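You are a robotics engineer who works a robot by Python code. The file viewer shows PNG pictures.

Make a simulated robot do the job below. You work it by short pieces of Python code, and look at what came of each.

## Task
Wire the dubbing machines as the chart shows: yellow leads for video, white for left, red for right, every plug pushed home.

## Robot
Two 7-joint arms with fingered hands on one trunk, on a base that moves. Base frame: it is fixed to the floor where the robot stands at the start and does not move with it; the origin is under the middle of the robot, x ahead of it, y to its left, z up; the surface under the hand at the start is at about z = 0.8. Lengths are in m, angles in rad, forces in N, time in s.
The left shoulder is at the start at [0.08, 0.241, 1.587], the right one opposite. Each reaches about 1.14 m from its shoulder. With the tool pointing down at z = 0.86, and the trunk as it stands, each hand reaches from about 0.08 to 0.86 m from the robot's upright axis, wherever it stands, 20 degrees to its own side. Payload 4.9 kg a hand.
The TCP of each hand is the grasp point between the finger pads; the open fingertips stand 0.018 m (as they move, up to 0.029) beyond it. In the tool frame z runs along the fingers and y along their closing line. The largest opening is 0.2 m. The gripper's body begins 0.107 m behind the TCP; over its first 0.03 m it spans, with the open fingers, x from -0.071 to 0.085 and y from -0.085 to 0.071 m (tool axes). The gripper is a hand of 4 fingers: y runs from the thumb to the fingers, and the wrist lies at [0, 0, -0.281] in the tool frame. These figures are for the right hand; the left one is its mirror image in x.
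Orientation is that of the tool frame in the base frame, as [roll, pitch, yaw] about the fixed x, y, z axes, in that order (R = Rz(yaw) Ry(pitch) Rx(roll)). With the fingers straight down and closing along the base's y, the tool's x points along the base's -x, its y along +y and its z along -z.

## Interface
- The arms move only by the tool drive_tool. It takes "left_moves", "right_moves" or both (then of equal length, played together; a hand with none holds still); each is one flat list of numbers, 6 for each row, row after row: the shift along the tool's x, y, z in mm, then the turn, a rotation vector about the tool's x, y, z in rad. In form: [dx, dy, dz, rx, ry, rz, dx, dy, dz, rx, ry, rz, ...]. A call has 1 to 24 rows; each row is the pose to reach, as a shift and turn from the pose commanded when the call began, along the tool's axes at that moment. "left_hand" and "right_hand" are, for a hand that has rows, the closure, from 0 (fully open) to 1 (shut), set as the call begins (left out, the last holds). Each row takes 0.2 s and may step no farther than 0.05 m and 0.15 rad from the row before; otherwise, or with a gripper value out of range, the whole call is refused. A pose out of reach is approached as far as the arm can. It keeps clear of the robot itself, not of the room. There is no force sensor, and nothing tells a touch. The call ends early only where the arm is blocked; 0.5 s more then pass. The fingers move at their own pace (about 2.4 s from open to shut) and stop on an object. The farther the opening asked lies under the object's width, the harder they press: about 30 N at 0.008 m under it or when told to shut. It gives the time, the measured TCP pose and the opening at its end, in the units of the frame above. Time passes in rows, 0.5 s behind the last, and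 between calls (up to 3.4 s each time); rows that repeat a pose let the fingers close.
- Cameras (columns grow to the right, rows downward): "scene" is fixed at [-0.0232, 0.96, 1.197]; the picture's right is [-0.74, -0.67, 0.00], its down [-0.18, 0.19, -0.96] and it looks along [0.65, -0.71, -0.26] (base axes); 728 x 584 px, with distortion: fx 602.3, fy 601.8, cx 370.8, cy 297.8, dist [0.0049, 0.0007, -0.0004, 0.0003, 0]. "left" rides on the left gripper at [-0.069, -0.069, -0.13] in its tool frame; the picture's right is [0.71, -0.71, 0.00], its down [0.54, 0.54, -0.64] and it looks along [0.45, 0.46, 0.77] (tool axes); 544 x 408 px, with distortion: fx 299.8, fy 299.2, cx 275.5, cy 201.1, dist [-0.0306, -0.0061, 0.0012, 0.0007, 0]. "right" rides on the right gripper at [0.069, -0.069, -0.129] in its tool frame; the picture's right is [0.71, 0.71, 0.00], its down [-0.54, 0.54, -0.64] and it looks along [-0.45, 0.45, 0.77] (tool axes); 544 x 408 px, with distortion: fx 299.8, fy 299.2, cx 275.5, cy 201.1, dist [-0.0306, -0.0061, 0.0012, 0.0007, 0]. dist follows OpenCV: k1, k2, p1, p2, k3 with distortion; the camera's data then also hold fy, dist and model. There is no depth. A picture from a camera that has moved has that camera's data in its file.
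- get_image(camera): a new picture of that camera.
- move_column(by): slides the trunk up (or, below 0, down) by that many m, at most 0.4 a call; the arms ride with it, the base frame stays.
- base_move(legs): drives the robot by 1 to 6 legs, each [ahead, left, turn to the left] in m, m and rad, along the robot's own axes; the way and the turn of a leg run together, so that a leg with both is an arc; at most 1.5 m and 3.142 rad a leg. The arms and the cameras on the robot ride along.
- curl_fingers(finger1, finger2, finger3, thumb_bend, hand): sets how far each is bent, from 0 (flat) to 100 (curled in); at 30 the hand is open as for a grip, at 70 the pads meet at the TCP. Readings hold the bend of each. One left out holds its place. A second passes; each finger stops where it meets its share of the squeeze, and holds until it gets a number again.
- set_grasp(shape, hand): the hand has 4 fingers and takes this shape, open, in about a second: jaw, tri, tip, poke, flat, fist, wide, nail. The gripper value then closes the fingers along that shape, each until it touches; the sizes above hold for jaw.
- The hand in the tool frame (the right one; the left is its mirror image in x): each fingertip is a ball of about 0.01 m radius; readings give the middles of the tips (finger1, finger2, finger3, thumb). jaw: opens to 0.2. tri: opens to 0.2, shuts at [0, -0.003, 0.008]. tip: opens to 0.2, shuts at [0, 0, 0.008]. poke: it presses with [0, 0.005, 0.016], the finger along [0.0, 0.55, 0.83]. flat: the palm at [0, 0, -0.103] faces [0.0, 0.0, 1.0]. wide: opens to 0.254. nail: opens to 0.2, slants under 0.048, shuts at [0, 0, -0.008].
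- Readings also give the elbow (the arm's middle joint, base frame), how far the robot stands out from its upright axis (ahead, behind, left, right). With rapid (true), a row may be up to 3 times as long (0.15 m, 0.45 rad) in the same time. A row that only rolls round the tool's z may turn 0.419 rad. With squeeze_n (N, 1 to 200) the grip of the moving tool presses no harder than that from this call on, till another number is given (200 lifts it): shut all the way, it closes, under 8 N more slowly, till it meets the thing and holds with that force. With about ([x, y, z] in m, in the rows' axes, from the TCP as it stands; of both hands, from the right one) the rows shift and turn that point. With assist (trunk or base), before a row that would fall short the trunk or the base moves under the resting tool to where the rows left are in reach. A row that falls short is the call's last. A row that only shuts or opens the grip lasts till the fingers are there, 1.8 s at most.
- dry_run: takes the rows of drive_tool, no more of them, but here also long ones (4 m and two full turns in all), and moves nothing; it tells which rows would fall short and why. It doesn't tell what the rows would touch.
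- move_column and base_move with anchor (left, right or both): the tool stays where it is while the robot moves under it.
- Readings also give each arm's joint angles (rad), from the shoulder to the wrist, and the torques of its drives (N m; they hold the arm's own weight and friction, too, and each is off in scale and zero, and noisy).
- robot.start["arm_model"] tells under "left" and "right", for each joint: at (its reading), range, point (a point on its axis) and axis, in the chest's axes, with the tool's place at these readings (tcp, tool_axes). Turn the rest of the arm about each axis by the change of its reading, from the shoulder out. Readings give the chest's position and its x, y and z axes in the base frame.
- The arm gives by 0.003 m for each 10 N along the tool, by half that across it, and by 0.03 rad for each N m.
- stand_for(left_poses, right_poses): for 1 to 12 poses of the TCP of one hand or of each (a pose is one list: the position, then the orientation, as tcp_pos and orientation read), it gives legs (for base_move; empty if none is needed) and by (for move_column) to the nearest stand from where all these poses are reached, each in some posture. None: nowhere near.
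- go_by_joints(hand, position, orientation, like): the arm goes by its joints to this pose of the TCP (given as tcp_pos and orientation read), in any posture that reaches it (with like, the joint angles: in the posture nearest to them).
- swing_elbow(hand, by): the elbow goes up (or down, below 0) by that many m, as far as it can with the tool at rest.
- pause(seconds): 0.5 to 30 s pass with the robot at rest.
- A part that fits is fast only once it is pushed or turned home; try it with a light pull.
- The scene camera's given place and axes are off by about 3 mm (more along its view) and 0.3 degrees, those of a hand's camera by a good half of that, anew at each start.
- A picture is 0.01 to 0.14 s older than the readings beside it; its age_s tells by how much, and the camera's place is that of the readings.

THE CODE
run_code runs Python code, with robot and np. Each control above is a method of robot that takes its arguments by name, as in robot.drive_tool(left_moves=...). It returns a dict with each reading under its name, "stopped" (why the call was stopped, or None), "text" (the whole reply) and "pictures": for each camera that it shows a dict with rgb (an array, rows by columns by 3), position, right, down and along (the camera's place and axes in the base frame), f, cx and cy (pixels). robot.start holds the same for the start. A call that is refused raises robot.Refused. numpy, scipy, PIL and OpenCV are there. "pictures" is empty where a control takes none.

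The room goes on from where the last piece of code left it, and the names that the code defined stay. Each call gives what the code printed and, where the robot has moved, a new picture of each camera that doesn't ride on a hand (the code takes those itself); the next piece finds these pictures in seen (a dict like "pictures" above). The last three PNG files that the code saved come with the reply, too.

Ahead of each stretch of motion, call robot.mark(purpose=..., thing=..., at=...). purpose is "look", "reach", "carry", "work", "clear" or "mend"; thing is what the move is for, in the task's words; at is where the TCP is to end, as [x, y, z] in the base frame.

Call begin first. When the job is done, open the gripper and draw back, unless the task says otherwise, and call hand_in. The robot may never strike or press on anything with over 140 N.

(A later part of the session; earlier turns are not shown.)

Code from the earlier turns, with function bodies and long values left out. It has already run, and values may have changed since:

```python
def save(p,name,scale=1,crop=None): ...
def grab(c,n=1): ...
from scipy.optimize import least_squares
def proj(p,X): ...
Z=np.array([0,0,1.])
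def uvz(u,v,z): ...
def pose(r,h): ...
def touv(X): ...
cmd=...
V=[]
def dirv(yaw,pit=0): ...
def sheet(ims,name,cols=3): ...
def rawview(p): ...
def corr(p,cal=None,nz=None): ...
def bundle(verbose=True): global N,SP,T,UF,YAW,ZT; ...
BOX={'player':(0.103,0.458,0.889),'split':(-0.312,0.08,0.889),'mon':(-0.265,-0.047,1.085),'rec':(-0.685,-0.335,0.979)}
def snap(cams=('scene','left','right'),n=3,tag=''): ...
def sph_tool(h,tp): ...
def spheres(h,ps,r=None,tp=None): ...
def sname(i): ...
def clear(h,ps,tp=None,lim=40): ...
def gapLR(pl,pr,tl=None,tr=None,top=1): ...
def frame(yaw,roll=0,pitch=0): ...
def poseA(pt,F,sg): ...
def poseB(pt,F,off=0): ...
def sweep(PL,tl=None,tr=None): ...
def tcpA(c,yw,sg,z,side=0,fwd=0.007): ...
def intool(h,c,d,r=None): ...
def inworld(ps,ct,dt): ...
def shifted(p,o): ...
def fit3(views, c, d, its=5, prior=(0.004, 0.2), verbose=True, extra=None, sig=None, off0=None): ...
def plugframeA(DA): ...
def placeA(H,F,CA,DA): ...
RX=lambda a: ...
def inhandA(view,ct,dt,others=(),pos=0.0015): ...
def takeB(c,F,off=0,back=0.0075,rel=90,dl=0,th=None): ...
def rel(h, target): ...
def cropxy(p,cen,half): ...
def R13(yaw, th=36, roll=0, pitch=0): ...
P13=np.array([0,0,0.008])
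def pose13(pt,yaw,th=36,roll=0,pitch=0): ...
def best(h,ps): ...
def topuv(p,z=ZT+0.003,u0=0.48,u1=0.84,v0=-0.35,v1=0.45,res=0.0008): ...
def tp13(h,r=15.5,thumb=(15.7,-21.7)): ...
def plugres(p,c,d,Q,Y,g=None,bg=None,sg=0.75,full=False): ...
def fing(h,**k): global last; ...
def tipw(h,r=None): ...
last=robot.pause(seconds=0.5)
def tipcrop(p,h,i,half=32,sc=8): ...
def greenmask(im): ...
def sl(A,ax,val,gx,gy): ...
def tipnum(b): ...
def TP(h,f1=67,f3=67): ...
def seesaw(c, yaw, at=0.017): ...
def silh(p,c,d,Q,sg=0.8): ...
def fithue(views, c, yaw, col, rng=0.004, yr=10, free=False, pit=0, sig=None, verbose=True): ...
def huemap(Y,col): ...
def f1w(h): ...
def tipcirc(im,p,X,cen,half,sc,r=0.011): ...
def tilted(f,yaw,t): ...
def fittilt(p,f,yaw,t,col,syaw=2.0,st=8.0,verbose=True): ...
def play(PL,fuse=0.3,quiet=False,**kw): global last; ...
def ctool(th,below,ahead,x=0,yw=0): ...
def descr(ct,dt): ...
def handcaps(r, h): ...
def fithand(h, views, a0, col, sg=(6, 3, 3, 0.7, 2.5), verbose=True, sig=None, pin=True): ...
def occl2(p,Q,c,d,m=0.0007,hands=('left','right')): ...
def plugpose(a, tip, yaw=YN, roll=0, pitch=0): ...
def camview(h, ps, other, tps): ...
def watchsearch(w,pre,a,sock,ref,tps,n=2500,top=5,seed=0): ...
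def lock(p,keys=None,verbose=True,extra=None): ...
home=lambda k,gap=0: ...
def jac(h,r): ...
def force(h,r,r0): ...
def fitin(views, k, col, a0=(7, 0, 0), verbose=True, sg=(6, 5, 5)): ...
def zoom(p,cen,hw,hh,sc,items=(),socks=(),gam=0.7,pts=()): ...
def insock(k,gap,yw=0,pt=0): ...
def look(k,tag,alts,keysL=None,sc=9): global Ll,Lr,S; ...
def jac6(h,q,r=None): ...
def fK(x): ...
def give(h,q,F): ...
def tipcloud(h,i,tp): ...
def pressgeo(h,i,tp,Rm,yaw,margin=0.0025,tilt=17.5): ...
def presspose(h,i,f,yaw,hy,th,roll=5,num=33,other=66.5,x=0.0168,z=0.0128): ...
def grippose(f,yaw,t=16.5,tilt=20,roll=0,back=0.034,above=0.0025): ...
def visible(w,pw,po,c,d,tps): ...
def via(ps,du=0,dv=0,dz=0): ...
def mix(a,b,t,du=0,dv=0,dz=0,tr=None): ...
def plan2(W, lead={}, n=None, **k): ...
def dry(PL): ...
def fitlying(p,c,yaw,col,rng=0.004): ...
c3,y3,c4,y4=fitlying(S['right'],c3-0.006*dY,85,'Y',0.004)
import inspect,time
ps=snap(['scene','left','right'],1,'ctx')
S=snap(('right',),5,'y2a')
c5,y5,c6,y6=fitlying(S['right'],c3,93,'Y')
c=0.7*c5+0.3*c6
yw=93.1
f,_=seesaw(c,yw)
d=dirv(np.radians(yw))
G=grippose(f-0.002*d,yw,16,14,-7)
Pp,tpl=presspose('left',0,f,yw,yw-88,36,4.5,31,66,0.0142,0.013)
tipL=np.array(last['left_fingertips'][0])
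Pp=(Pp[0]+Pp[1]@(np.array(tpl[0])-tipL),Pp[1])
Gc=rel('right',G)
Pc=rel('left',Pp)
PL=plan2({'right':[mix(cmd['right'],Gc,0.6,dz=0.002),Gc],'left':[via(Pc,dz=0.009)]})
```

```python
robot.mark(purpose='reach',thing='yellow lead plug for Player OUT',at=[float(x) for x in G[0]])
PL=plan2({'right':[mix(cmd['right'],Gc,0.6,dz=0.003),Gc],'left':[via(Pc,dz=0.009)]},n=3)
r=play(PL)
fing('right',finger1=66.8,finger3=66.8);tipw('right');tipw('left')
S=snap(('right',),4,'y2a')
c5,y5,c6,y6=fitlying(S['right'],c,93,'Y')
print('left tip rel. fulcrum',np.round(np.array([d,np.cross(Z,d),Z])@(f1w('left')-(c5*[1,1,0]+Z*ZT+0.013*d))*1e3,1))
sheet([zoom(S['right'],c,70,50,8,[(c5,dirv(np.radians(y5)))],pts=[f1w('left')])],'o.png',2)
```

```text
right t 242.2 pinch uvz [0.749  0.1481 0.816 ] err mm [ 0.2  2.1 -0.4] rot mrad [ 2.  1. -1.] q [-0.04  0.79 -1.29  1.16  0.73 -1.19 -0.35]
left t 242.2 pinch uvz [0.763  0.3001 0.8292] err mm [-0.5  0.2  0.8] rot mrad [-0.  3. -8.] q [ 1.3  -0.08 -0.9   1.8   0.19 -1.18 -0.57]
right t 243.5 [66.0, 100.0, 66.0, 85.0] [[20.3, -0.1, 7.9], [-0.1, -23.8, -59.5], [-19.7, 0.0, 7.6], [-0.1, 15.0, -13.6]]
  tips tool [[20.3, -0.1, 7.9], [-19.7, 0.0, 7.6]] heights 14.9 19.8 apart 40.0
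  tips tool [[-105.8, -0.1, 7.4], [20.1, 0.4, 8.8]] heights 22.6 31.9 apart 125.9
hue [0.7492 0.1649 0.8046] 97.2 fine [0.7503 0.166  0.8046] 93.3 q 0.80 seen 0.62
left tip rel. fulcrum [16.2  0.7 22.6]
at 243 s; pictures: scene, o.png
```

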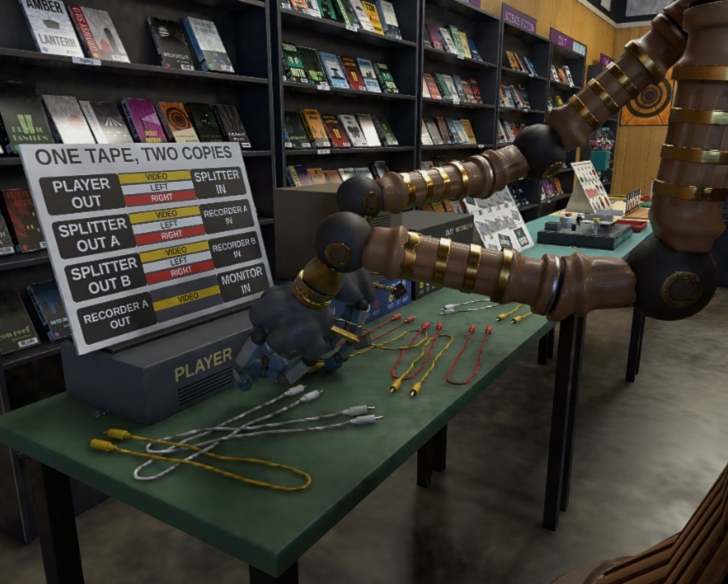

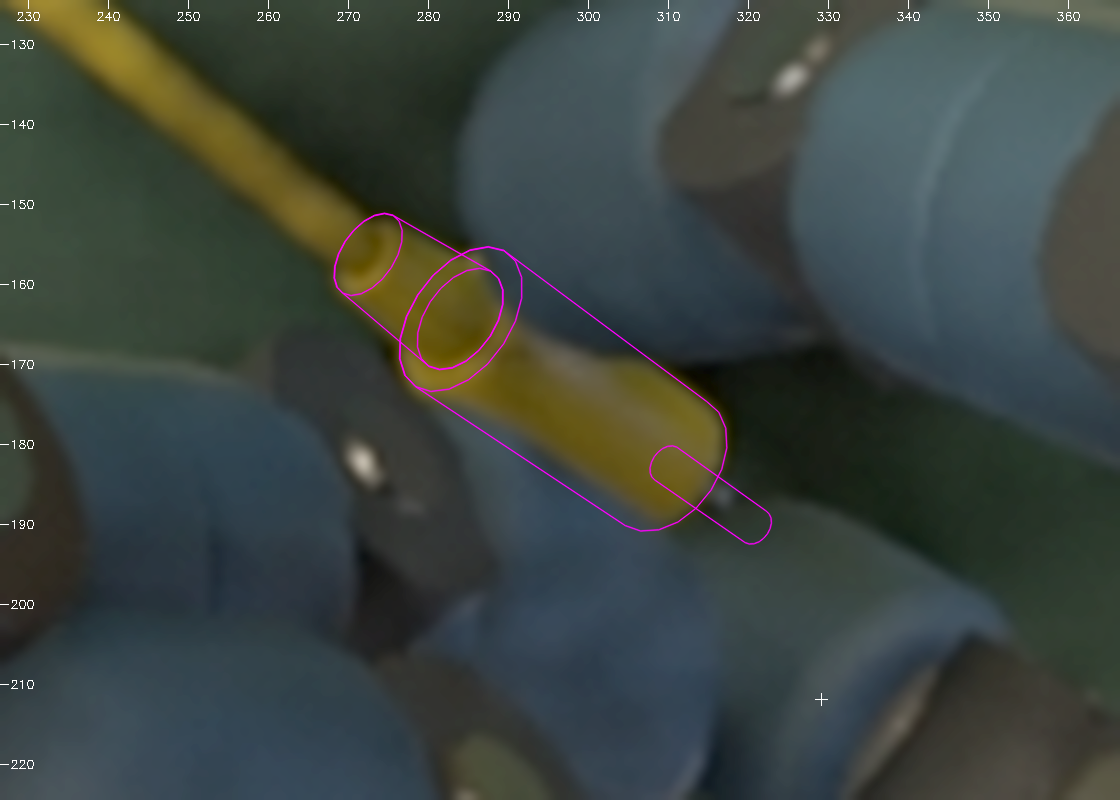

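```python
c=(c+c5)/2;f,_=seesaw(c,yw);A3=np.array([d,np.cross(Z,d),Z])
G=grippose(f-0.002*d,yw,16,14,-7);Gc=rel('right',G)
tgt=f+0.0142*d+Z*0.013-0.0012*d*0
e=tgt-f1w('left');print(np.round(A3@e*1e3,1),np.round(A3@(Gc[0]-cmd['right'][0])*1e3,1))
Pc=(cmd['left'][0]+e,cmd['left'][1]);P1=(cmd['left'][0]+e*[1.2,1.2,0.35],cmd['left'][1]);P2=(cmd['left'][0]+e*[1,1,0.72],cmd['left'][1])
robot.mark(purpose='reach',thing='yellow lead plug for Player OUT',at=[float(x) for x in G[0]])
r=play({'left':[P1,P2,Pc],'right':[Gc,Gc,Gc]},fuse=0)
p0=robot.get_image(camera='right')
fing('right',finger1=72,finger3=72);tipw('right');tipw('left')
S=snap(('right',),3,'y2a grip')
save(p0['pictures']['right']['rgb'],'a.png',6,(220,110,380,230));save(S['right'],'b.png',6,(220,110,380,230))
print('left tip rel. fulcrum',np.round(A3@(f1w('left')-f)*1e3,1))
```

```text
[-1.5 -1.2 -9.6] [-0.7  0.8  0.4]
left t 244.6 pinch uvz [0.7652 0.2977 0.8193] err mm [ 0.8 -0.6  0.2] rot mrad [-5. -1. -3.] q [ 1.29 -0.08 -0.9   1.78  0.2  -1.15 -0.57]
right t 244.6 pinch uvz [0.7477 0.1466 0.8152] err mm [-0.4  0.6 -1.5] rot mrad [-3.  1.  2.] q [-0.04  0.79 -1.3   1.16  0.72 -1.2  -0.35]
right t 245.9 [71.0, 100.0, 71.0, 83.0] [[7.5, 0.1, 6.1], [-0.3, -24.2, -60.1], [-7.9, -0.3, 6.8], [-0.4, 17.7, -17.9]]
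  tips tool [[7.5, 0.1, 6.1], [-7.9, -0.3, 6.8]] heights 17.6 18.7 apart 15.4
  tips tool [[-105.4, 3.5, 7.9], [20.1, 0.4, 8.8]] heights 13.9 21.9 apart 125.5
left tip rel. fulcrum [14.9 -4.  13.9]
at 246 s; pictures: scene, a.png, b.png
```

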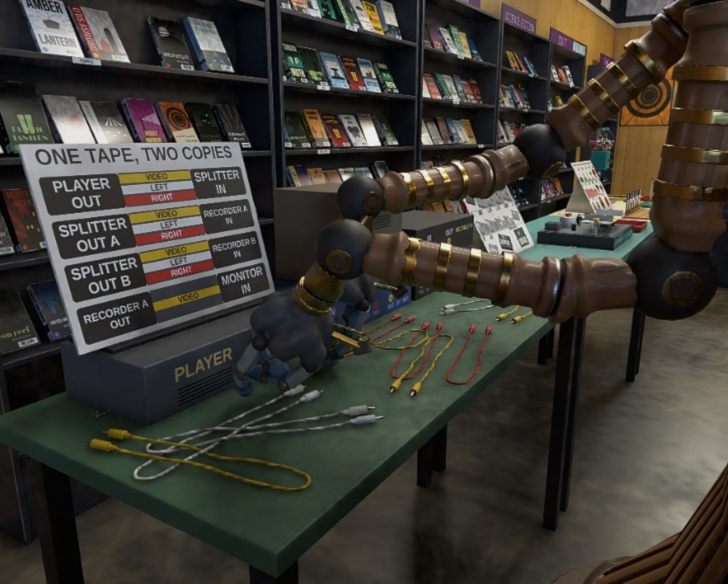

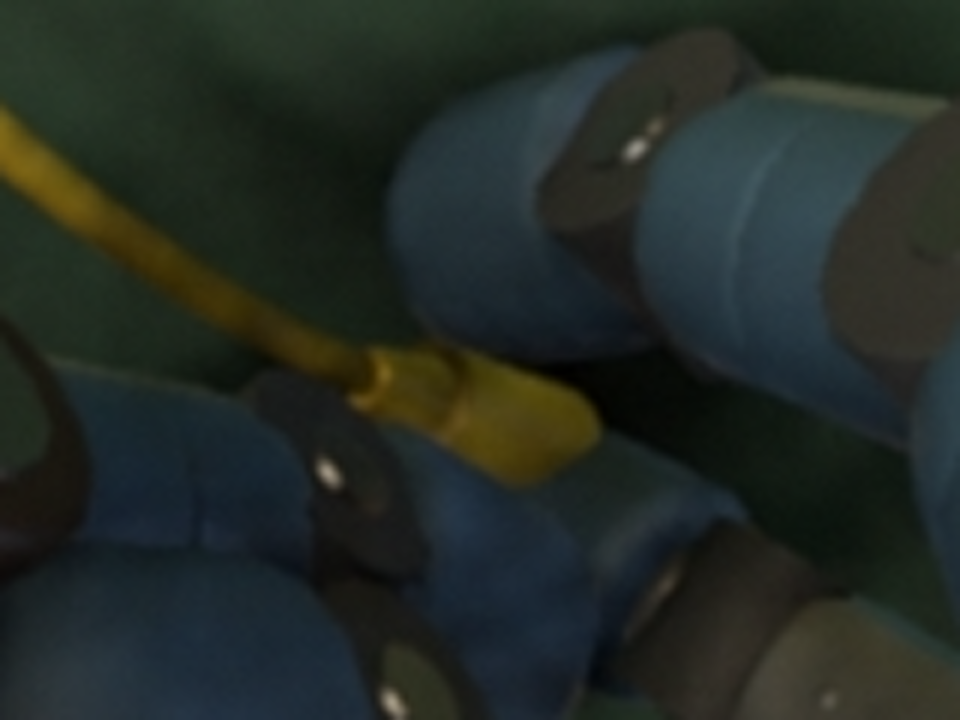

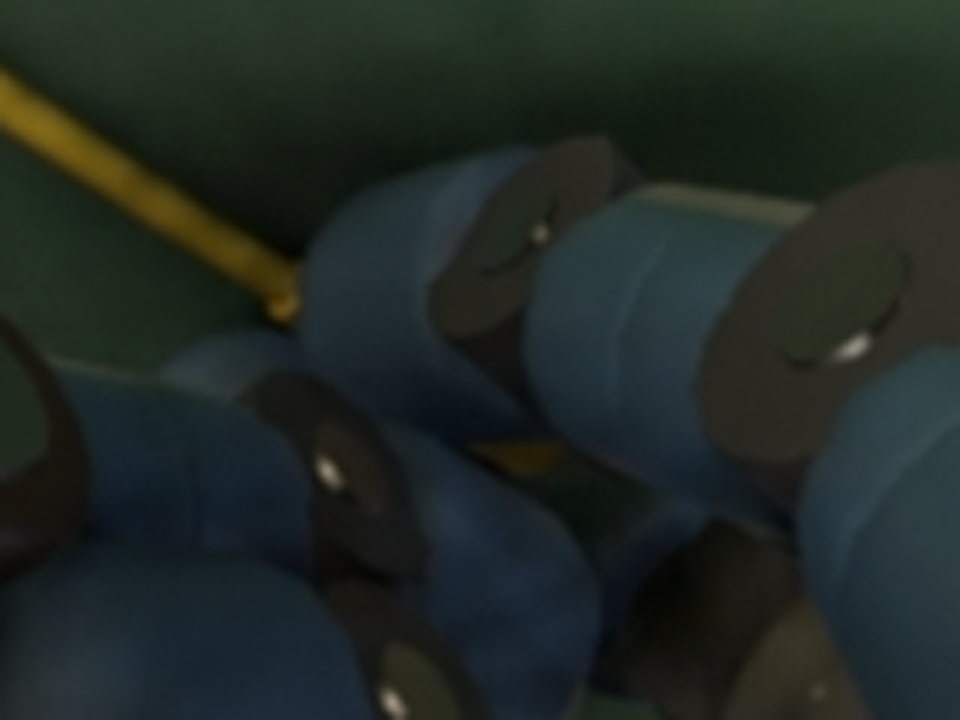

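```python
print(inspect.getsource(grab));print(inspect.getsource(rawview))
print(p0['pictures']['right'].keys())
print(np.round(np.array(p0['left_fingertips'])*1e3,1),np.round(np.array(p0['right_fingertips'])*1e3,1),p0['clock'])
print(np.round(np.array(r['left_fingertips'])*1e3,1),np.round(np.array(r['right_fingertips'])*1e3,1),r['clock'])
```

```text
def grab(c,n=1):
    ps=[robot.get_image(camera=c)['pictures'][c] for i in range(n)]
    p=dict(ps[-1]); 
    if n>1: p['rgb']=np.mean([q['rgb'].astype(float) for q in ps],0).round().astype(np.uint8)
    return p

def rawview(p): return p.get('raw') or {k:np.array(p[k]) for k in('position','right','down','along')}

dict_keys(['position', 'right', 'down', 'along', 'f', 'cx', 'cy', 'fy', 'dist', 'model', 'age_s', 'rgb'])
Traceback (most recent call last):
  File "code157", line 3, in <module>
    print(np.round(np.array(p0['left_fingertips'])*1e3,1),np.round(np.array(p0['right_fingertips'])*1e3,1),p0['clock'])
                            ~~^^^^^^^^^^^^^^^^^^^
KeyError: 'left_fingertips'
at 246 s; pictures: none, as the robot has not moved
```

```python
def asview(pic,h,rd,tag=''):
    p=dict(pic);p['cam']=h;p['read']=rd;p['tag']=tag;p['id']=len(V);p['raw']=rawview(p);V.append(p);return corr(p)
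q0=asview(p0['pictures']['right'],'right',r)
print(np.round(np.array(r['left_fingertips'])*1e3,1)[0],np.round(np.array(r['right_fingertips'])*1e3,1)[[0,2]],r['clock'])
ft,yt,tt=fittilt(q0,f-0.002*d,np.radians(yw),np.radians(16),'Y',syaw=5)
ct_,dt_=tilted(ft,yt,tt)
pp,Rm=pose(r,'right');X=pp+np.array(r['right_fingertips'])@Rm.T
pl,Rl=pose(r,'left');XL=pl+Rl@np.array(r['left_fingertips'][0])
print('fulcrum moved',np.round(A3@(ft-f)*1e3,1),'presser',np.round(A3@(XL-ft)*1e3,1))
print('tips',np.round((X[[0,2,3]]-ft)@A3.T*1e3,1),'P13',np.round(A3@(pp+Rm@P13-ft)*1e3,1))
for b in(26,31,36): print(b,np.round(A3@(ct_-(b-13)*1e-3*dt_-ft)*1e3,1))
sheet([zoom(q0,c,60,45,7,[(ct_,dt_)],pts=[XL,X[0],X[2]]),zoom(q0,c,60,45,7)],'o.png',2)
```

```text
[-106.9    0.6    7.8] [[ 20.3  -0.1   7.9]
 [-19.7   0.    7.6]] 244.6
tilt fit: along -0.8 left 5.1 yaw 91.7 tilt 21.7
tilt fit: along 0.0 left 3.4 yaw 94.8 tilt 18.5
fulcrum moved [-2.   3.4  0. ] presser [14.4 -5.7 13.1]
tips [[-32.   17.5  14.3]
 [-30.4 -22.2  19.2]
 [-20.9   0.8  45.1]] P13 [-31.1  -2.7  16.5]
26 [-22.7  -0.7  13.9]
31 [-27.5  -0.8  15.5]
36 [-32.2  -0.9  17.1]
at 246 s; pictures: o.png
```

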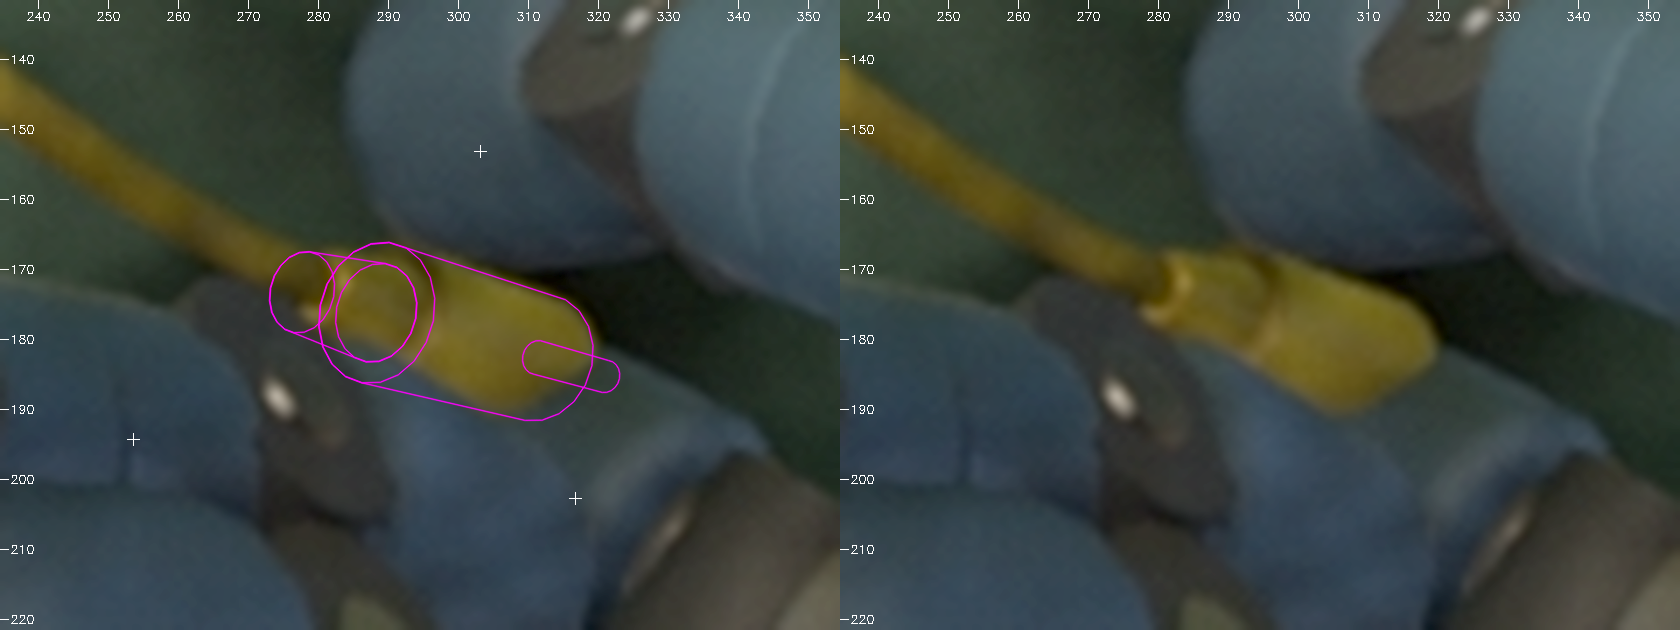

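```python
def tailpx(p,f,yaw,t):
    c_,d_=tilted(f,yaw,t);return proj(p,np.array([c_-0.023*d_,c_-0.013*d_,c_+0.013*d_]))
obs=np.array([[280.5,172.5],[291.5,175.5],[311.5,182.5]])
for sy in(1,4):
    def rr(e): 
        return np.r_[(tailpx(q0,f+(e[0]*A3[0]+e[1]*A3[1])*1e-3,np.radians(yw+e[2]),np.radians(e[3]))-obs).ravel()/[.7,.7,1,1,1.5,1.5],e[2]/sy,e[1]/1.5]
    s=least_squares(rr,[0,0,0,17.]);print(np.round(s.x,1),np.round(s.fun,1))
e=s.x;ft=f+(e[0]*A3[0]+e[1]*A3[1])*1e-3;ct_,dt_=tilted(ft,np.radians(yw+e[2]),np.radians(e[3]))
for b in(26,31,36): print(b,np.round(A3@(ct_-(b-13)*1e-3*dt_-f)*1e3,1))
print('tips',np.round((X[[0,2,3]]-f)@A3.T*1e3,1),'P13',np.round(A3@(pp+Rm@P13-f)*1e3,1),'presser',np.round(A3@(XL-f)*1e3,1))
sheet([zoom(q0,c,60,45,7,[(ct_,dt_)],pts=[XL,X[0],X[2]]),zoom(S['right'],c,60,45,7,[(c-0.008*d,d)])],'o.png',2)
save(q0,'a.png',2)
```

```text
[-0.3  3.2 -0.5 17.3] [ 0.1 -0.1 -1.1  0.5  0.5  0.9 -0.5  2.2]
[-0.8  2.8 -1.9 17.9] [ 0.5 -0.2 -1.2  0.4 -0.1  0.9 -0.5  1.9]
26 [-23.6   3.6  13.7]
31 [-28.4   3.8  15.2]
36 [-33.2   3.9  16.8]
tips [[-33.9  20.9  14.3]
 [-32.4 -18.8  19.2]
 [-22.9   4.2  45.1]] P13 [-33.    0.7  16.5] presser [12.5 -2.3 13.1]
at 246 s; pictures: o.png, a.png
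```

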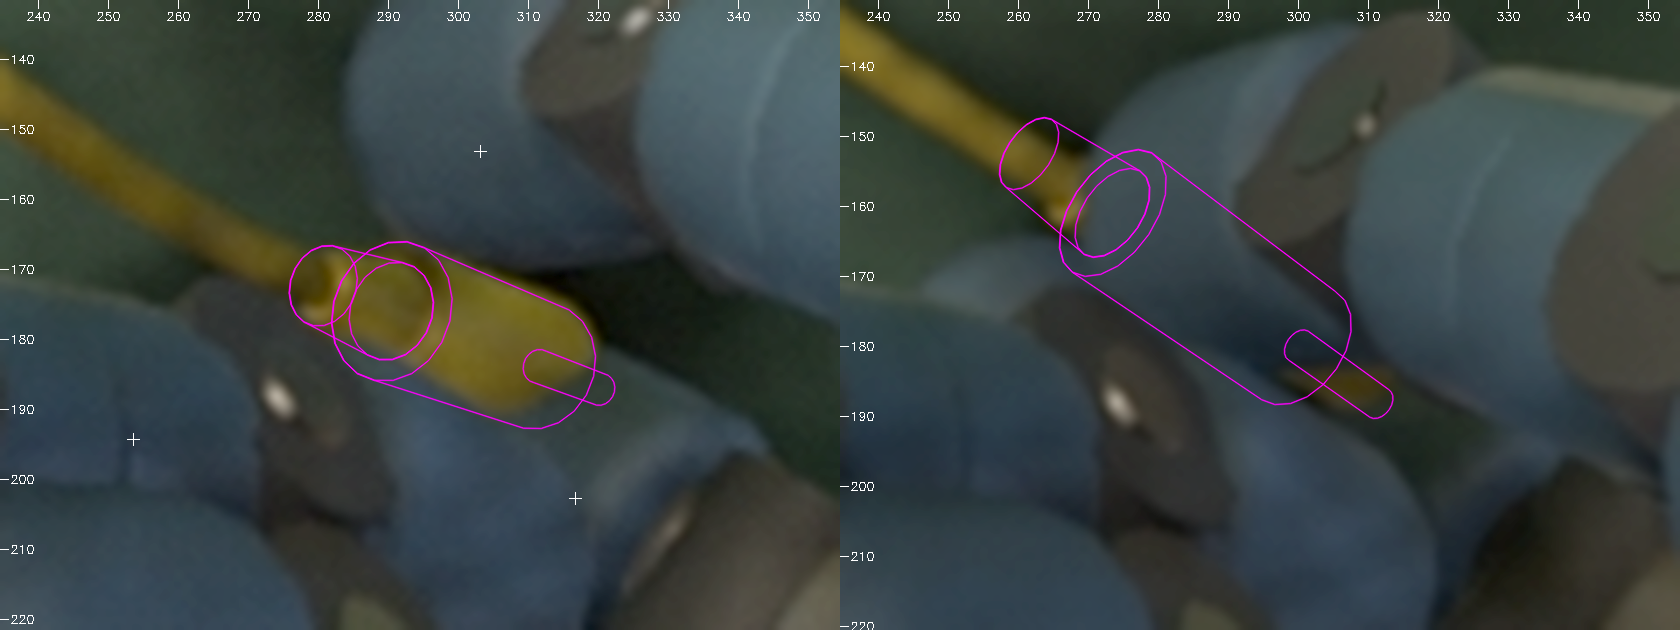

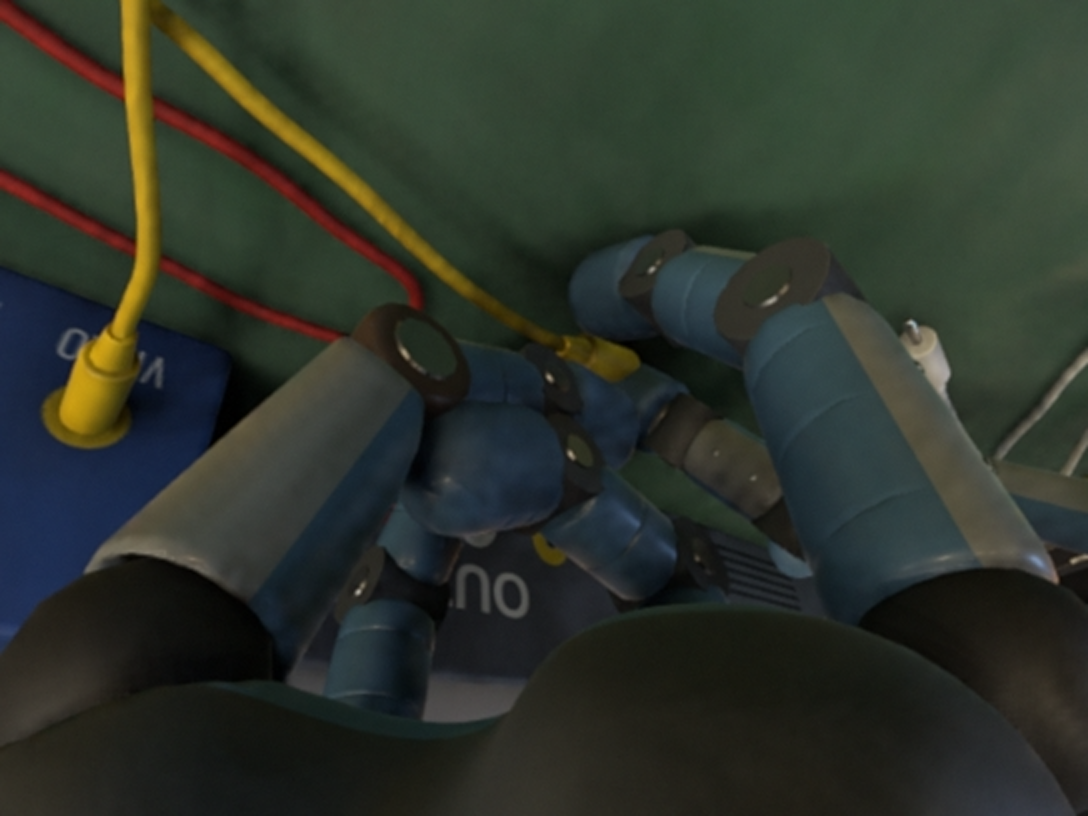

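```python
import re
for i in range(0,200): 
    if V[i]['cam']=='scene': print(i,V[i]['tag'],V[i]['read']['left_shape'],V[i]['read']['right_shape'],end=' | ')
def cropat(p,X,hw,hh,sc): return zoom(p,X,hw,hh,sc)
ims=[]
for i in (194,197,200,203,242,244):
    p=V[i];rd=p['read'];pl,Rl=pose(rd,'left');XL_=pl+Rl@np.array(rd['left_fingertips'][0]);ims.append(zoom(corr(p),XL_,50,40,5,pts=[XL_]));print(i,np.round(np.array(rd['left_fingertips'][0])*1e3,1),touv(XL_),rd['left_orientation'])
sheet(ims,'o.png',3)
```

```text
0 start jaw jaw | 3 tuck fingers jaw | 5 pre fingers fingers | 8 based fingers fingers | 11 low fingers fingers | 14 pick fingers fingers | 17 down fingers fingers | 20 shut fingers fingers | 23 up fingers fingers | 26 air69 fingers fingers | 29 air79 fingers fingers | 34 look fingers fingers | 37 down fingers fingers | 40 shut fingers fingers | 43 look fingers fingers | 48 look fingers fingers | 51 down fingers fingers | 54 shut fingers fingers | 57 lift fingers fingers | 60 poke fingers poke | 63 asym fingers fingers | 66 down fingers fingers | 69 shut fingers fingers | 72 shut fingers fingers | 75 look fingers fingers | 78 shut fingers fingers | 81 lift fingers fingers | 84 nail52 nail fingers | 87 nail24 nail fingers | 90 down nail fingers | 93 shut nail fingers | 96 lift nail fingers | 99 meet nail fingers | 102 meet nail fingers | 105 hover nail fingers | 107 down nail fingers | 110 lift nail fingers | 114 spread fingers fingers | 118 lift nail fingers | 121 meet fingers fingers | 124 round fingers fingers | 127 both fingers fingers | 130 both fingers fingers | 133 both fingers fingers | 136 taken nail fingers | 139 loose nail fingers | 142  nail fingers | 145 laid nail fingers | 148 b13 nail fingers | 152 shut nail fingers | 155 shut nail fingers | 158 shut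 nail fingers | 161 lift nail fingers | 164 hover nail fingers | 168 shut nail fingers | 171 lift nail fingers | 176 hover nail fingers | 180 shut nail fingers | 183 lift nail fingers | 186 turned fingers fingers | 189 hover fingers fingers | 192 prepress fingers fingers | 195 pressed fingers fingers | 198 pressed fingers fingers | 194 [-106.6    0.9    8.7] [0.7177 0.1624 0.828 ] [2.445, -0.078, 1.135]
197 [-106.6    0.9    8.7] [0.7163 0.1644 0.815 ] [2.445, -0.078, 1.135]
200 [-106.6    0.9    8.7] [0.7163 0.1644 0.815 ] [2.445, -0.078, 1.135]
203 [-106.9    1.3    7.8] [0.7129 0.1618 0.8127] [2.445, -0.077, 1.135]
242 [-106.5   -0.6    7.9] [0.7698 0.2038 0.8248] [2.512, -0.077, 1.624]
244 [-106.5   -0.6    7.9] [0.7676 0.2042 0.8122] [2.512, -0.078, 1.624]
at 246 s; pictures: o.png
```

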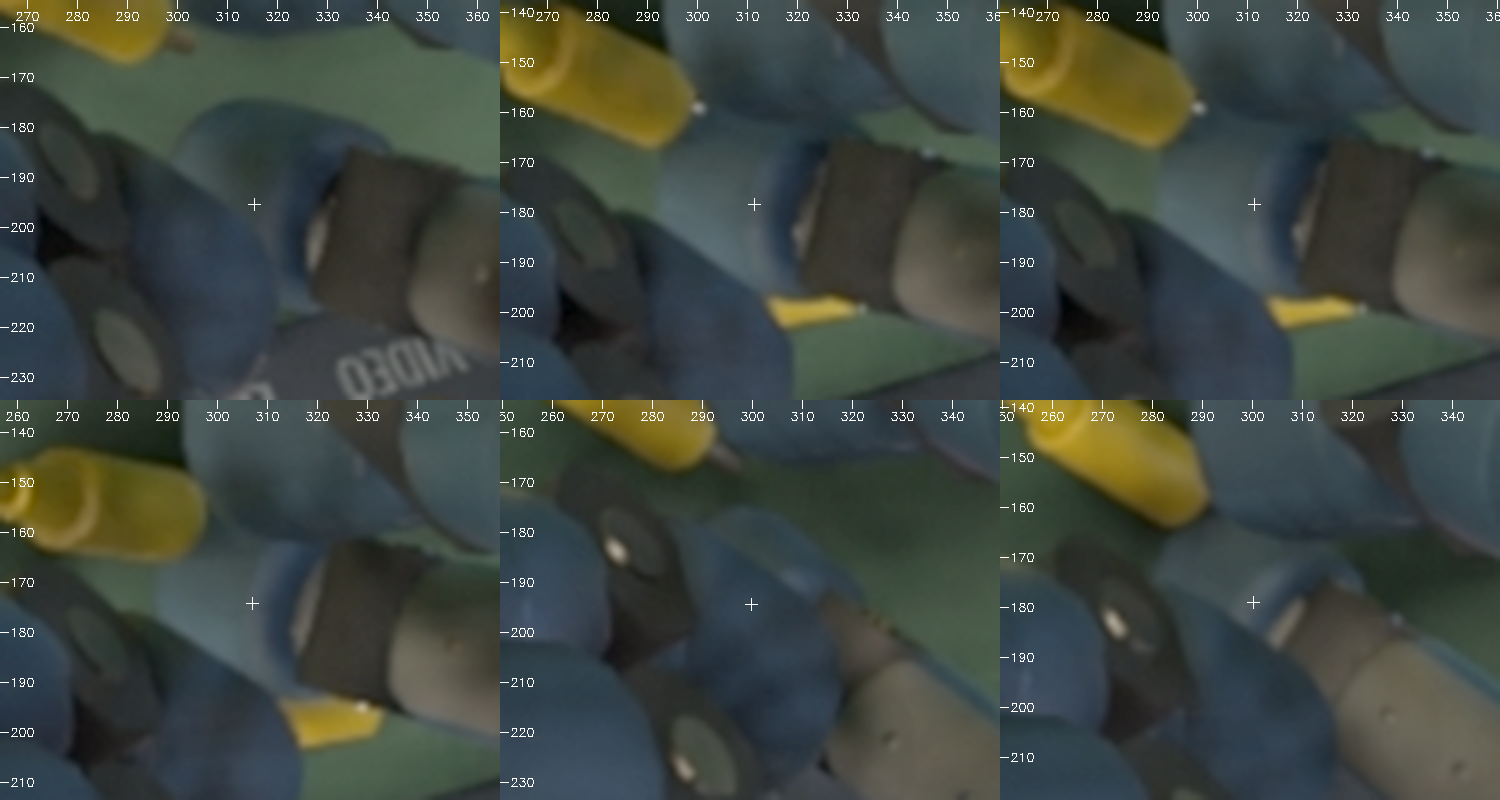

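```python
chest=np.array(last['chest position']);cR=np.array(last['chest axes']).T
f_=f-0.004*d
G=grippose(f_,yw,14,22,-5,back=0.021,above=0.004);tr=TP('right',66,66)
X=G[0]+np.array(tr)@G[1].T;print(np.round((X[:,2]-ZT)*1e3,1),clear('right',G,tr,25),best('right',G))
for th in(0,10,18,26):
  for hy in(yw-88,yw-75):
    Pp,tpl=presspose('left',0,f_,yw,hy,th,4.5,31,66,0.0135,0.015)
    print(th,round(hy),clear('left',Pp,tpl,25),gapLR(Pp,G,tpl,tr,2),best('left',Pp))
print([ (j['range']) for j in robot.start['arm_model']['left']['joints']] if 'joints' in robot.start['arm_model']['left'] else robot.start['arm_model']['left'].keys())
print(BOX)
```

```text
[13.1 66.8 16.5 44.8] {'player': (3.0, 'f3.4'), 'table': (-0.8, 'f1.14')} err 0.1 q [-0.42  0.49 -0.33  1.16  0.36 -1.28 -0.77] elbow [ 0.44 -0.15  1.1 ]
0 5 {'player': (0.9, 'f2.3'), 'table': (4.0, 'f1.14')} [(-0.6, 'f1.4', 'f2.4'), (3.5, 'f1.11', 'th.14')] err 0.0 q [ 0.18  0.32  0.03  1.46 -0.09 -1.76 -0.33] elbow [0.32 0.24 1.06]
0 18 {'player': (23.9, 'f2.3'), 'table': (4.0, 'f1.14')} [(-1.3, 'f1.4', 'f2.4'), (3.5, 'f1.11', 'th.14')] err 0.0 q [ 0.15  0.28  0.08  1.52 -0.1  -1.79 -0.12] elbow [0.31 0.23 1.06]
10 5 {'player': (15.1, 'f2.4'), 'table': (4.0, 'f1.14')} [(-1.1, 'f1.4', 'f2.4'), (3.3, 'f1.11', 'th.14')] err 0.0 q [ 0.17  0.21  0.07  1.6  -0.03 -1.62 -0.36] elbow [0.28 0.22 1.05]
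10 18 {'table': (4.0, 'f1.14')} [(-3.5, 'f1.4', 'f2.4'), (2.4, 'f1.10', 'th.14')] err 0.0 q [ 0.14  0.16  0.1   1.66 -0.08 -1.64 -0.13] elbow [0.26 0.21 1.04]
18 5 {'player': (24.2, 'f2.4'), 'table': (4.0, 'f1.14')} [(2.4, 'f1.4', 'f2.4'), (3.7, 'f1.11', 'th.14')] err 0.0 q [ 0.17  0.13  0.11  1.68  0.03 -1.49 -0.38] elbow [0.25 0.21 1.04]
18 18 {'table': (4.0, 'f1.14')} [(-0.9, 'f1.4', 'f2.4'), (2.1, 'f1.10', 'th.14')] err 0.0 q [ 0.13  0.08  0.11  1.75 -0.05 -1.5  -0.13] elbow [0.22 0.2  1.03]
26 5 {'table': (4.0, 'f1.14')} [(4.4, 'f1.11', 'th.14'), (8.1, 'f1.4', 'f2.4')] err 0.0 q [ 0.16  0.05  0.14  1.74  0.1  -1.34 -0.42] elbow [0.21 0.2  1.03]
26 18 {'table': (4.0, 'f1.14')} [(2.4, 'f1.10', 'th.14'), (4.5, 'f1.4', 'f2.4')] err 0.0 q [ 0.12 -0.01  0.12  1.81 -0.02 -1.34 -0.13] elbow [0.19 0.19 1.03]
dict_keys(['at', 'range', 'point', 'axis', 'slides', 'tcp', 'tool_axes'])
{'player': (0.103, 0.458, 0.889), 'split': (-0.312, 0.08, 0.889), 'mon': (-0.265, -0.047, 1.085), 'rec': (-0.685, -0.335, 0.979)}
at 246 s; pictures: none, as the robot has not moved
```

```python
robot.mark(purpose='mend',thing='yellow lead plug for Player OUT',at=[float(x) for x in cmd['right'][0]])
Pp,tpl=presspose('left',0,f_,yw,yw-90,27,3.5,31,66,0.0145,0.024)
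Pp=(f_+0.0145*d+Z*0.024-Pp[1]@np.array([-0.1065,0,0.008]),Pp[1])
G0=grippose(f_,yw,14,20,-6,back=0.026,above=0.0065)
PL=plan2({'left':[via(cmd['left'],dz=0.006),rel('left',Pp)],'right':[rel('right',G0)]},n=3)
print(sweep(PL,tpl,TP('right',66,66)))
fing('right',finger1=66,finger3=66)
r=play(PL);tipw('right');tipw('left')
S=snap(('right',),4,'y2a')
c5,y5,c6,y6=fitlying(S['right'],c-0.003*d,93,'Y',0.006)
sheet([zoom(S['right'],c,60,45,7,[(c5,dirv(np.radians(y5)))],pts=[f1w('left')]),zoom(S['right'],c,60,45,7)],'o.png',2)
```

```text
((6.3, 'f1.12', 'th.14', 2), {('left', 'table'): (9.6, 'f1.14', 0), ('right', 'player'): (4.4, 'f3.4', 2), ('right', 'table'): (2.4, 'f1.14', 0)})
right t 247.4 [66.0, 100.0, 66.0, 82.0] [[19.4, 0.1, 7.9], [-0.3, -24.2, -60.1], [-20.4, -0.2, 7.5], [0.6, 17.5, -17.5]]
left t 248.5 pinch uvz [0.7666 0.2932 0.8289] err mm [ 0.4 -1.8 -0.1] rot mrad [ 2. -4.  5.] q [ 1.23  0.07 -0.96  1.77  0.18 -1.34 -0.39]
right t 248.5 pinch uvz [0.7498 0.1519 0.818 ] err mm [ 1.  -0.9 -0.4] rot mrad [-5. -1.  3.] q [ 0.01  0.76 -1.3   1.2   0.76 -1.12 -0.38]
  tips tool [[19.4, 0.1, 7.9], [-20.4, -0.2, 7.5]] heights 17.5 21.9 apart 39.8
  tips tool [[-106.8, -0.3, 8.2], [20.1, 0.4, 8.8]] heights 23.5 30.9 apart 126.9
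hue [0.7413 0.1601 0.8046] 99.7 fine [0.7405 0.162  0.8046] 102.8 q 0.97 seen 0.31
at 248 s; pictures: scene, o.png
```

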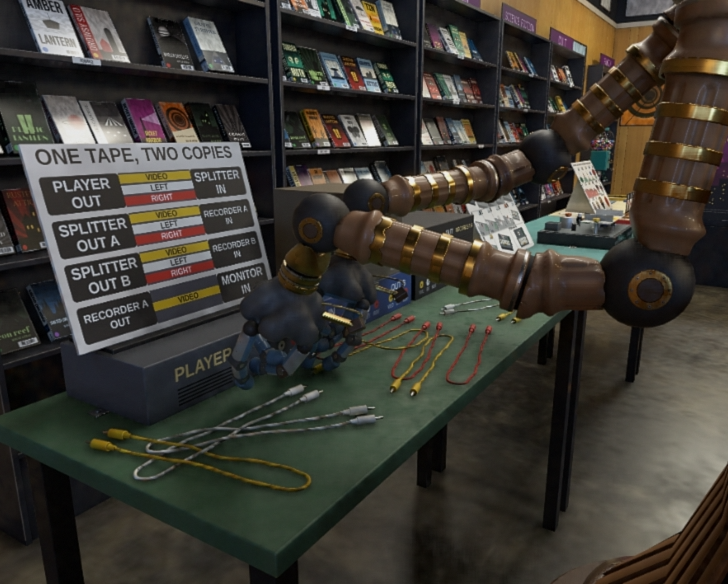

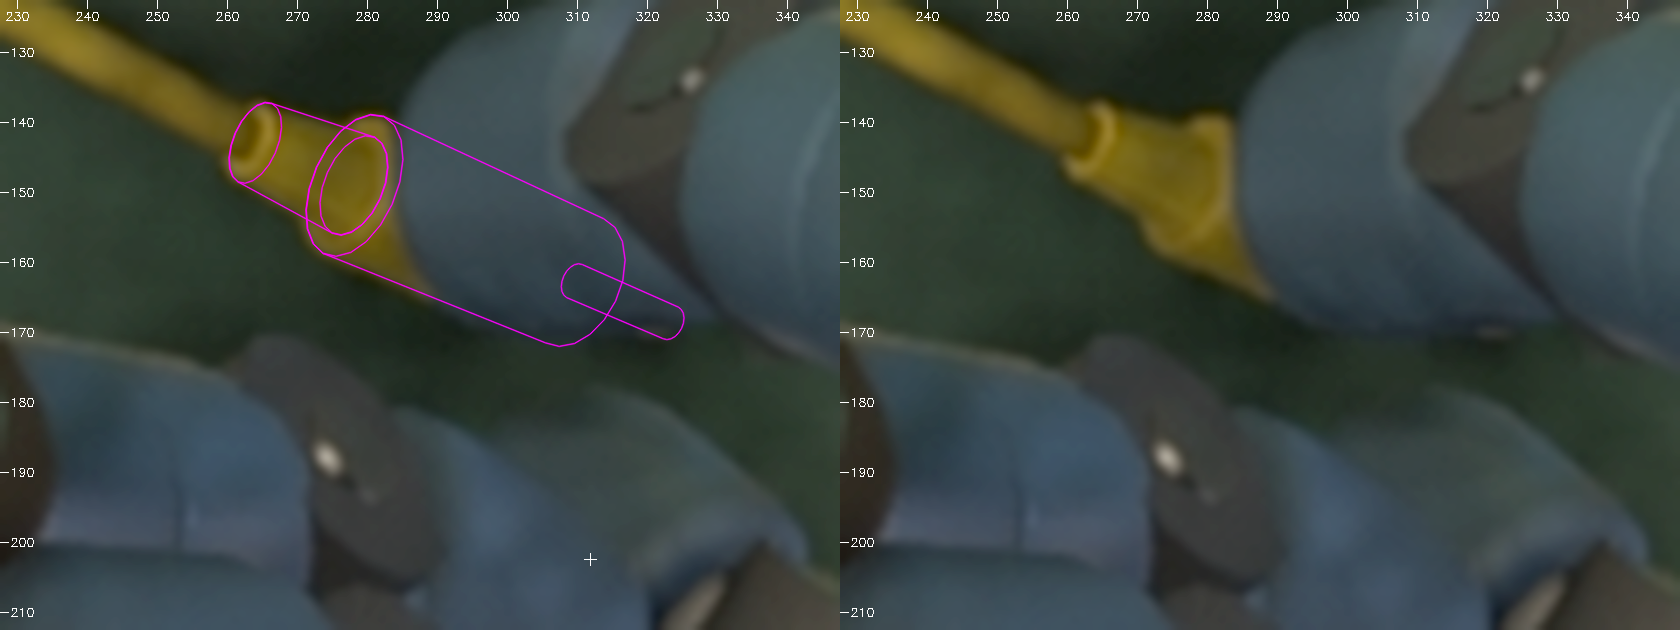

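```python
def basis(yw): d=dirv(np.radians(yw));return d,np.array([d,np.cross(Z,d),Z])
def bpose(f,yw,back=0.021,h=0.0155,tilt=20,roll=0,side=0):
    d,A=basis(yw);Rm=R13(yw,tilt,roll);return (f-back*d+side*A[1]+h*Z-Rm@P13,Rm)
def ppose(h,f,yw,x,y,z,th=27,dy=90,roll=3.5,tip=None):
    d,A=basis(yw);s=1 if h=='left' else -1
    Rm=R13(yw-s*dy,th,s*roll);tip=np.array(last[h+'_fingertips'][0]) if tip is None else tip
    return (f+np.array([x,y,z])@A-Rm@tip,Rm)
c=c5;yw=102.0;f,_=seesaw(c,yw);d,A3=basis(yw)
G=bpose(f,yw,0.021,0.0158,20,-2);Pp=ppose('left',f,yw,0.0138,0,0.0215,dy=97)
print(np.round(Pp[1]-presspose('left',0,f,yw,yw-97,27,3.5)[0][1],3).max(),np.round(R13(yw,20,-6)-grippose(f,yw,0,20,-6)[1],3).max())
Gc=rel('right',G);Pc=rel('left',Pp)
PL=plan2({'left':[Pc],'right':[via(Gc,dz=0.003),Gc]},n=3)
print(sweep(PL,None,None))
robot.mark(purpose='reach',thing='yellow lead plug for Player OUT',at=[float(x) for x in G[0]])
r=play(PL);tipw('right');tipw('left')
S=snap(('right',),4,'y2a')
c5,y5,c6,y6=fitlying(S['right'],c,yw,'Y',0.003)
def state(B,Pr,f,yw):
    d,A=basis(yw);pp,Rm=pose(last,B);X=pp+np.array(last[B+'_fingertips'])@Rm.T
    print('B tips',np.round((X[[0,2]]-f)@A.T*1e3,1).tolist(),'presser',np.round(A@(f1w(Pr)-f)*1e3,1),np.round(np.array(last[Pr+'_fingertips'][0])*1e3,1))
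state('right','left',seesaw(c5,y5)[0],y5)
sheet([zoom(S['right'],c,60,45,7,[(c5,dirv(np.radians(y5)))],pts=[f1w('left')]),zoom(S['right'],c,60,45,7)],'o.png',2)
```

```text
0.0 0.0
((5.6, 'f1.11', 'th.14', 0), {('left', 'table'): (10.9, 'f1.14', 2), ('right', 'player'): (5.9, 'f3.4', 0), ('right', 'table'): (1.7, 'f1.14', 2)})
left t 249.6 pinch uvz [0.7493 0.2953 0.8255] err mm [ 0.8 -0.9 -1.6] rot mrad [ 1. -2.  3.] q [ 1.25  0.01 -0.94  1.8   0.14 -1.35 -0.43]
right t 249.6 pinch uvz [0.7404 0.1554 0.8151] err mm [0.3 0.8 0.4] rot mrad [ 4. -2. -0.] q [-0.01  0.78 -1.28  1.13  0.9  -1.13 -0.58]
  tips tool [[19.4, 0.1, 7.9], [-20.4, -0.2, 7.5]] heights 15.9 17.6 apart 39.8
  tips tool [[-106.8, -0.3, 8.2], [20.1, 0.4, 8.8]] heights 20.0 27.5 apart 126.9
hue [0.74   0.1597 0.8046] 106.6 fine [0.7404 0.161  0.8046] 105.2 q 0.89 seen 0.77
B tips [[-17.4, 19.9, 15.9], [-20.1, -19.7, 17.6]] presser [15. -2. 20.] [-106.8   -0.3    8.2]
at 250 s; pictures: scene, o.png
```

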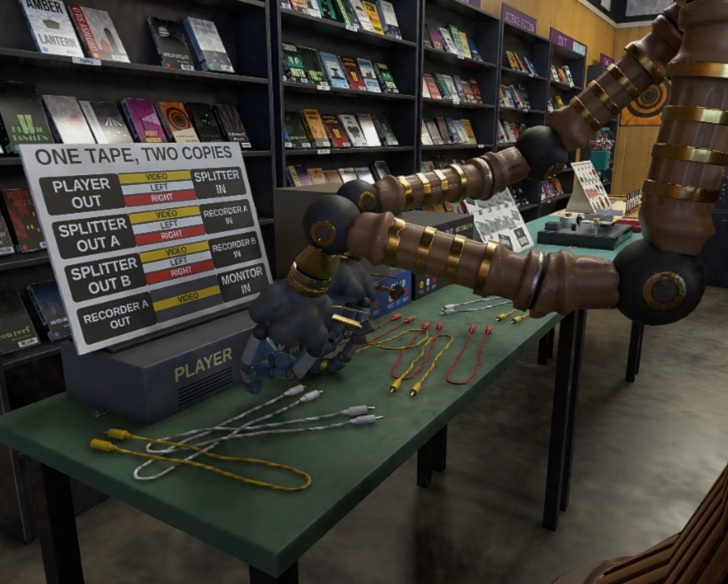

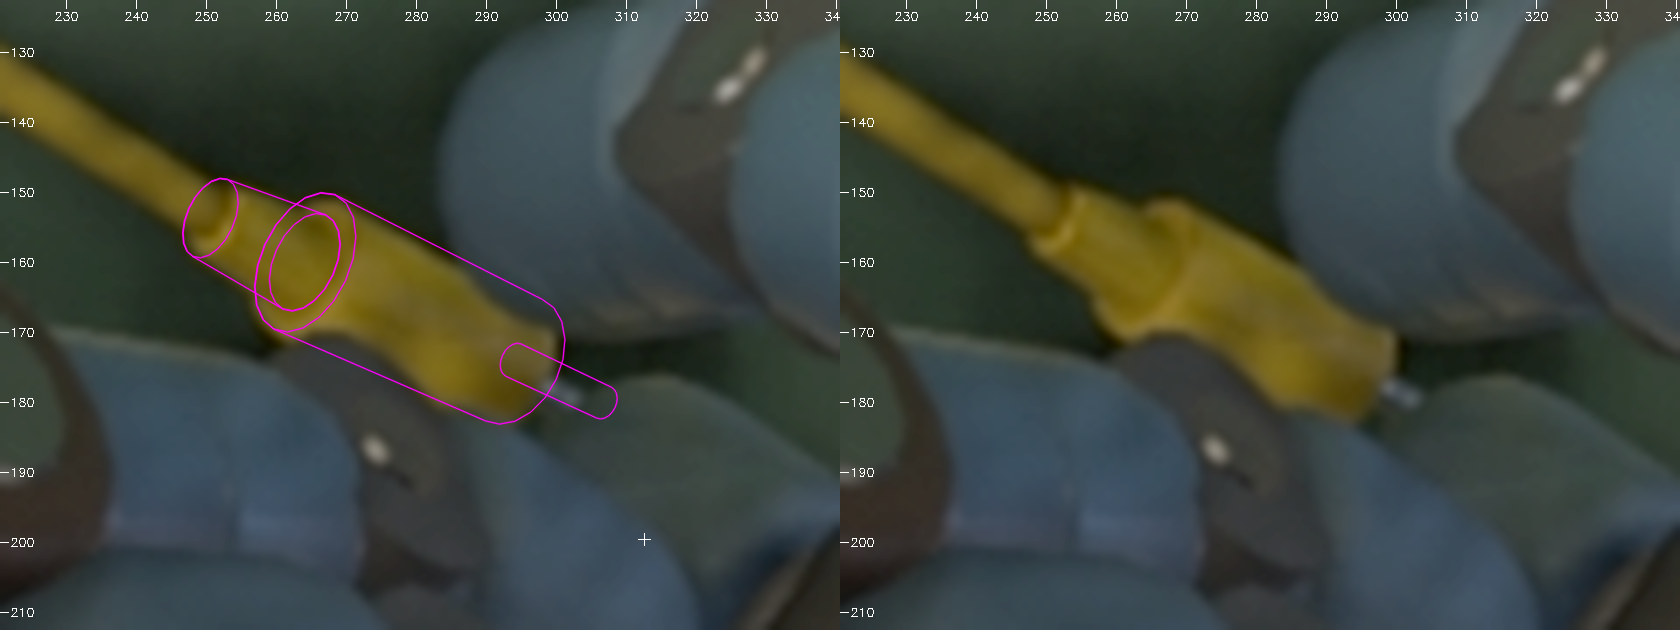

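```python
c=c5+uvz(0.0004,0,0);yw=103.0;f,_=seesaw(c,yw);d,A3=basis(yw)
def pstep(Pr,f,yw,x,y,z,n=2,both=None):
    d,A=basis(yw);e=f+np.array([x,y,z])@A-f1w(Pr);c0=cmd[Pr]
    PL={Pr:[(c0[0]+e*[1,1,(i+1)/n],c0[1]) for i in range(n)]}
    if both: PL[both[0]]=[both[1]]*n
    return play(PL,fuse=0,quiet=True)
def tail(B,f,yw,col,t=8,show=True):
    global S
    S=snap((B,),2,'tilt');p=S[B];res=[]
    for t0 in (0,8,16):
        c_,d_=tilted(f,np.radians(yw),np.radians(t0));res.append((c_,d_))
    ft,yt,tt=fittilt(p,f,np.radians(yw),np.radians(t),col,verbose=False)
    d,A=basis(yw);print('tilt %.1f yaw %.1f moved'%(np.degrees(tt),np.degrees(yt)),np.round(A@(ft-f)*1e3,1))
    cen=f-0.013*d+0.008*Z
    sheet([zoom(p,cen,50,40,7,[tilted(ft,yt,tt)],pts=[f1w('left' if B=='right' else 'right')]),zoom(p,cen,50,40,7,pts=[c_-0.023*d_ for c_,d_ in res])],'o.png',2)
    return ft,yt,tt
r=pstep('left',f,yw,0.0138,0,0.016);state('right','left',f,yw);_=tail('right',f,yw,'Y')
```

```text
B tips [[-18.1, 20.1, 15.8], [-19.4, -19.6, 17.7]] presser [14.2  0.7 18.7] [-106.8   -0.3    8.2]
tilt 14.0 yaw 102.7 moved [-3.6  3.5  0. ]
at 250 s; pictures: scene, o.png
```

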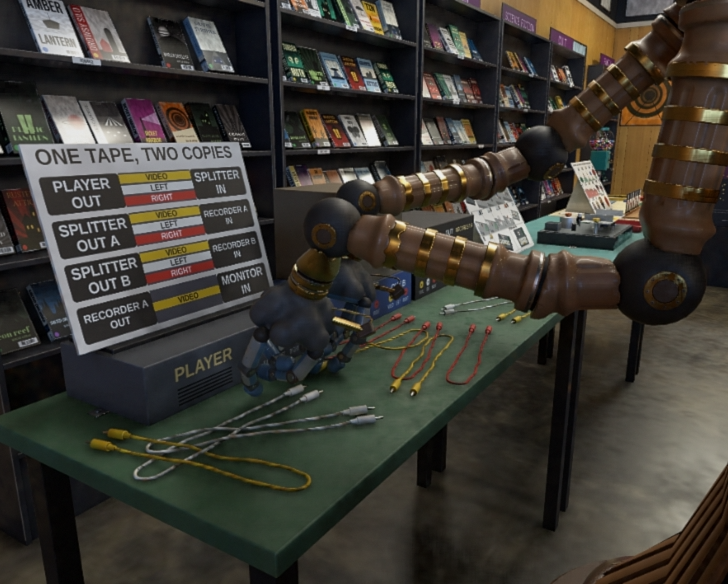

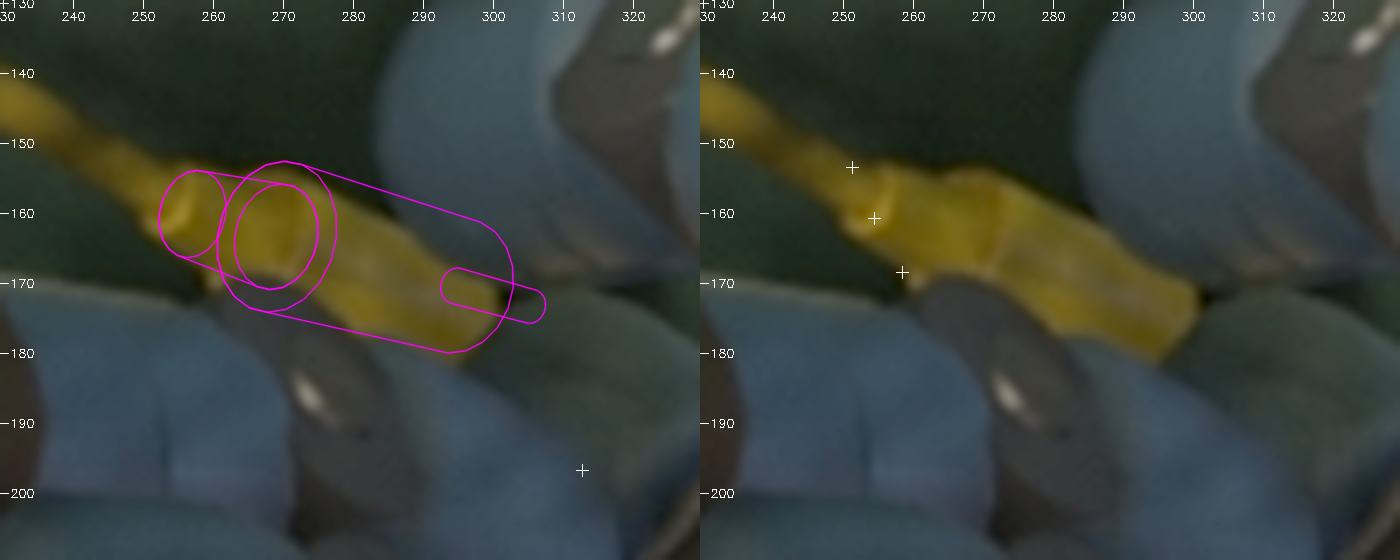

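```python
pa=S['right'];S=snap(('right',),2,'tilt');pb=S['right']
c0=cmd['left'];r=play({'left':[(c0[0]-Z*0.0012,c0[1])]},fuse=0,quiet=True);state('right','left',f,yw)
S=snap(('right',),2,'tilt');pc=S['right']
mk=[c_-0.023*d_ for c_,d_ in[tilted(f,np.radians(yw),np.radians(t0)) for t0 in(0,8,16)]];cen=f-0.013*d+0.008*Z
sheet([zoom(p,cen,45,35,6,pts=mk) for p in(pa,pb,pc)],'o.png',3)
```

```text
B tips [[-18.2, 20.2, 15.8], [-19.5, -19.6, 17.7]] presser [12.7  1.7 16.8] [-108.6   -0.2    7.7]
at 251 s; pictures: scene, o.png
```

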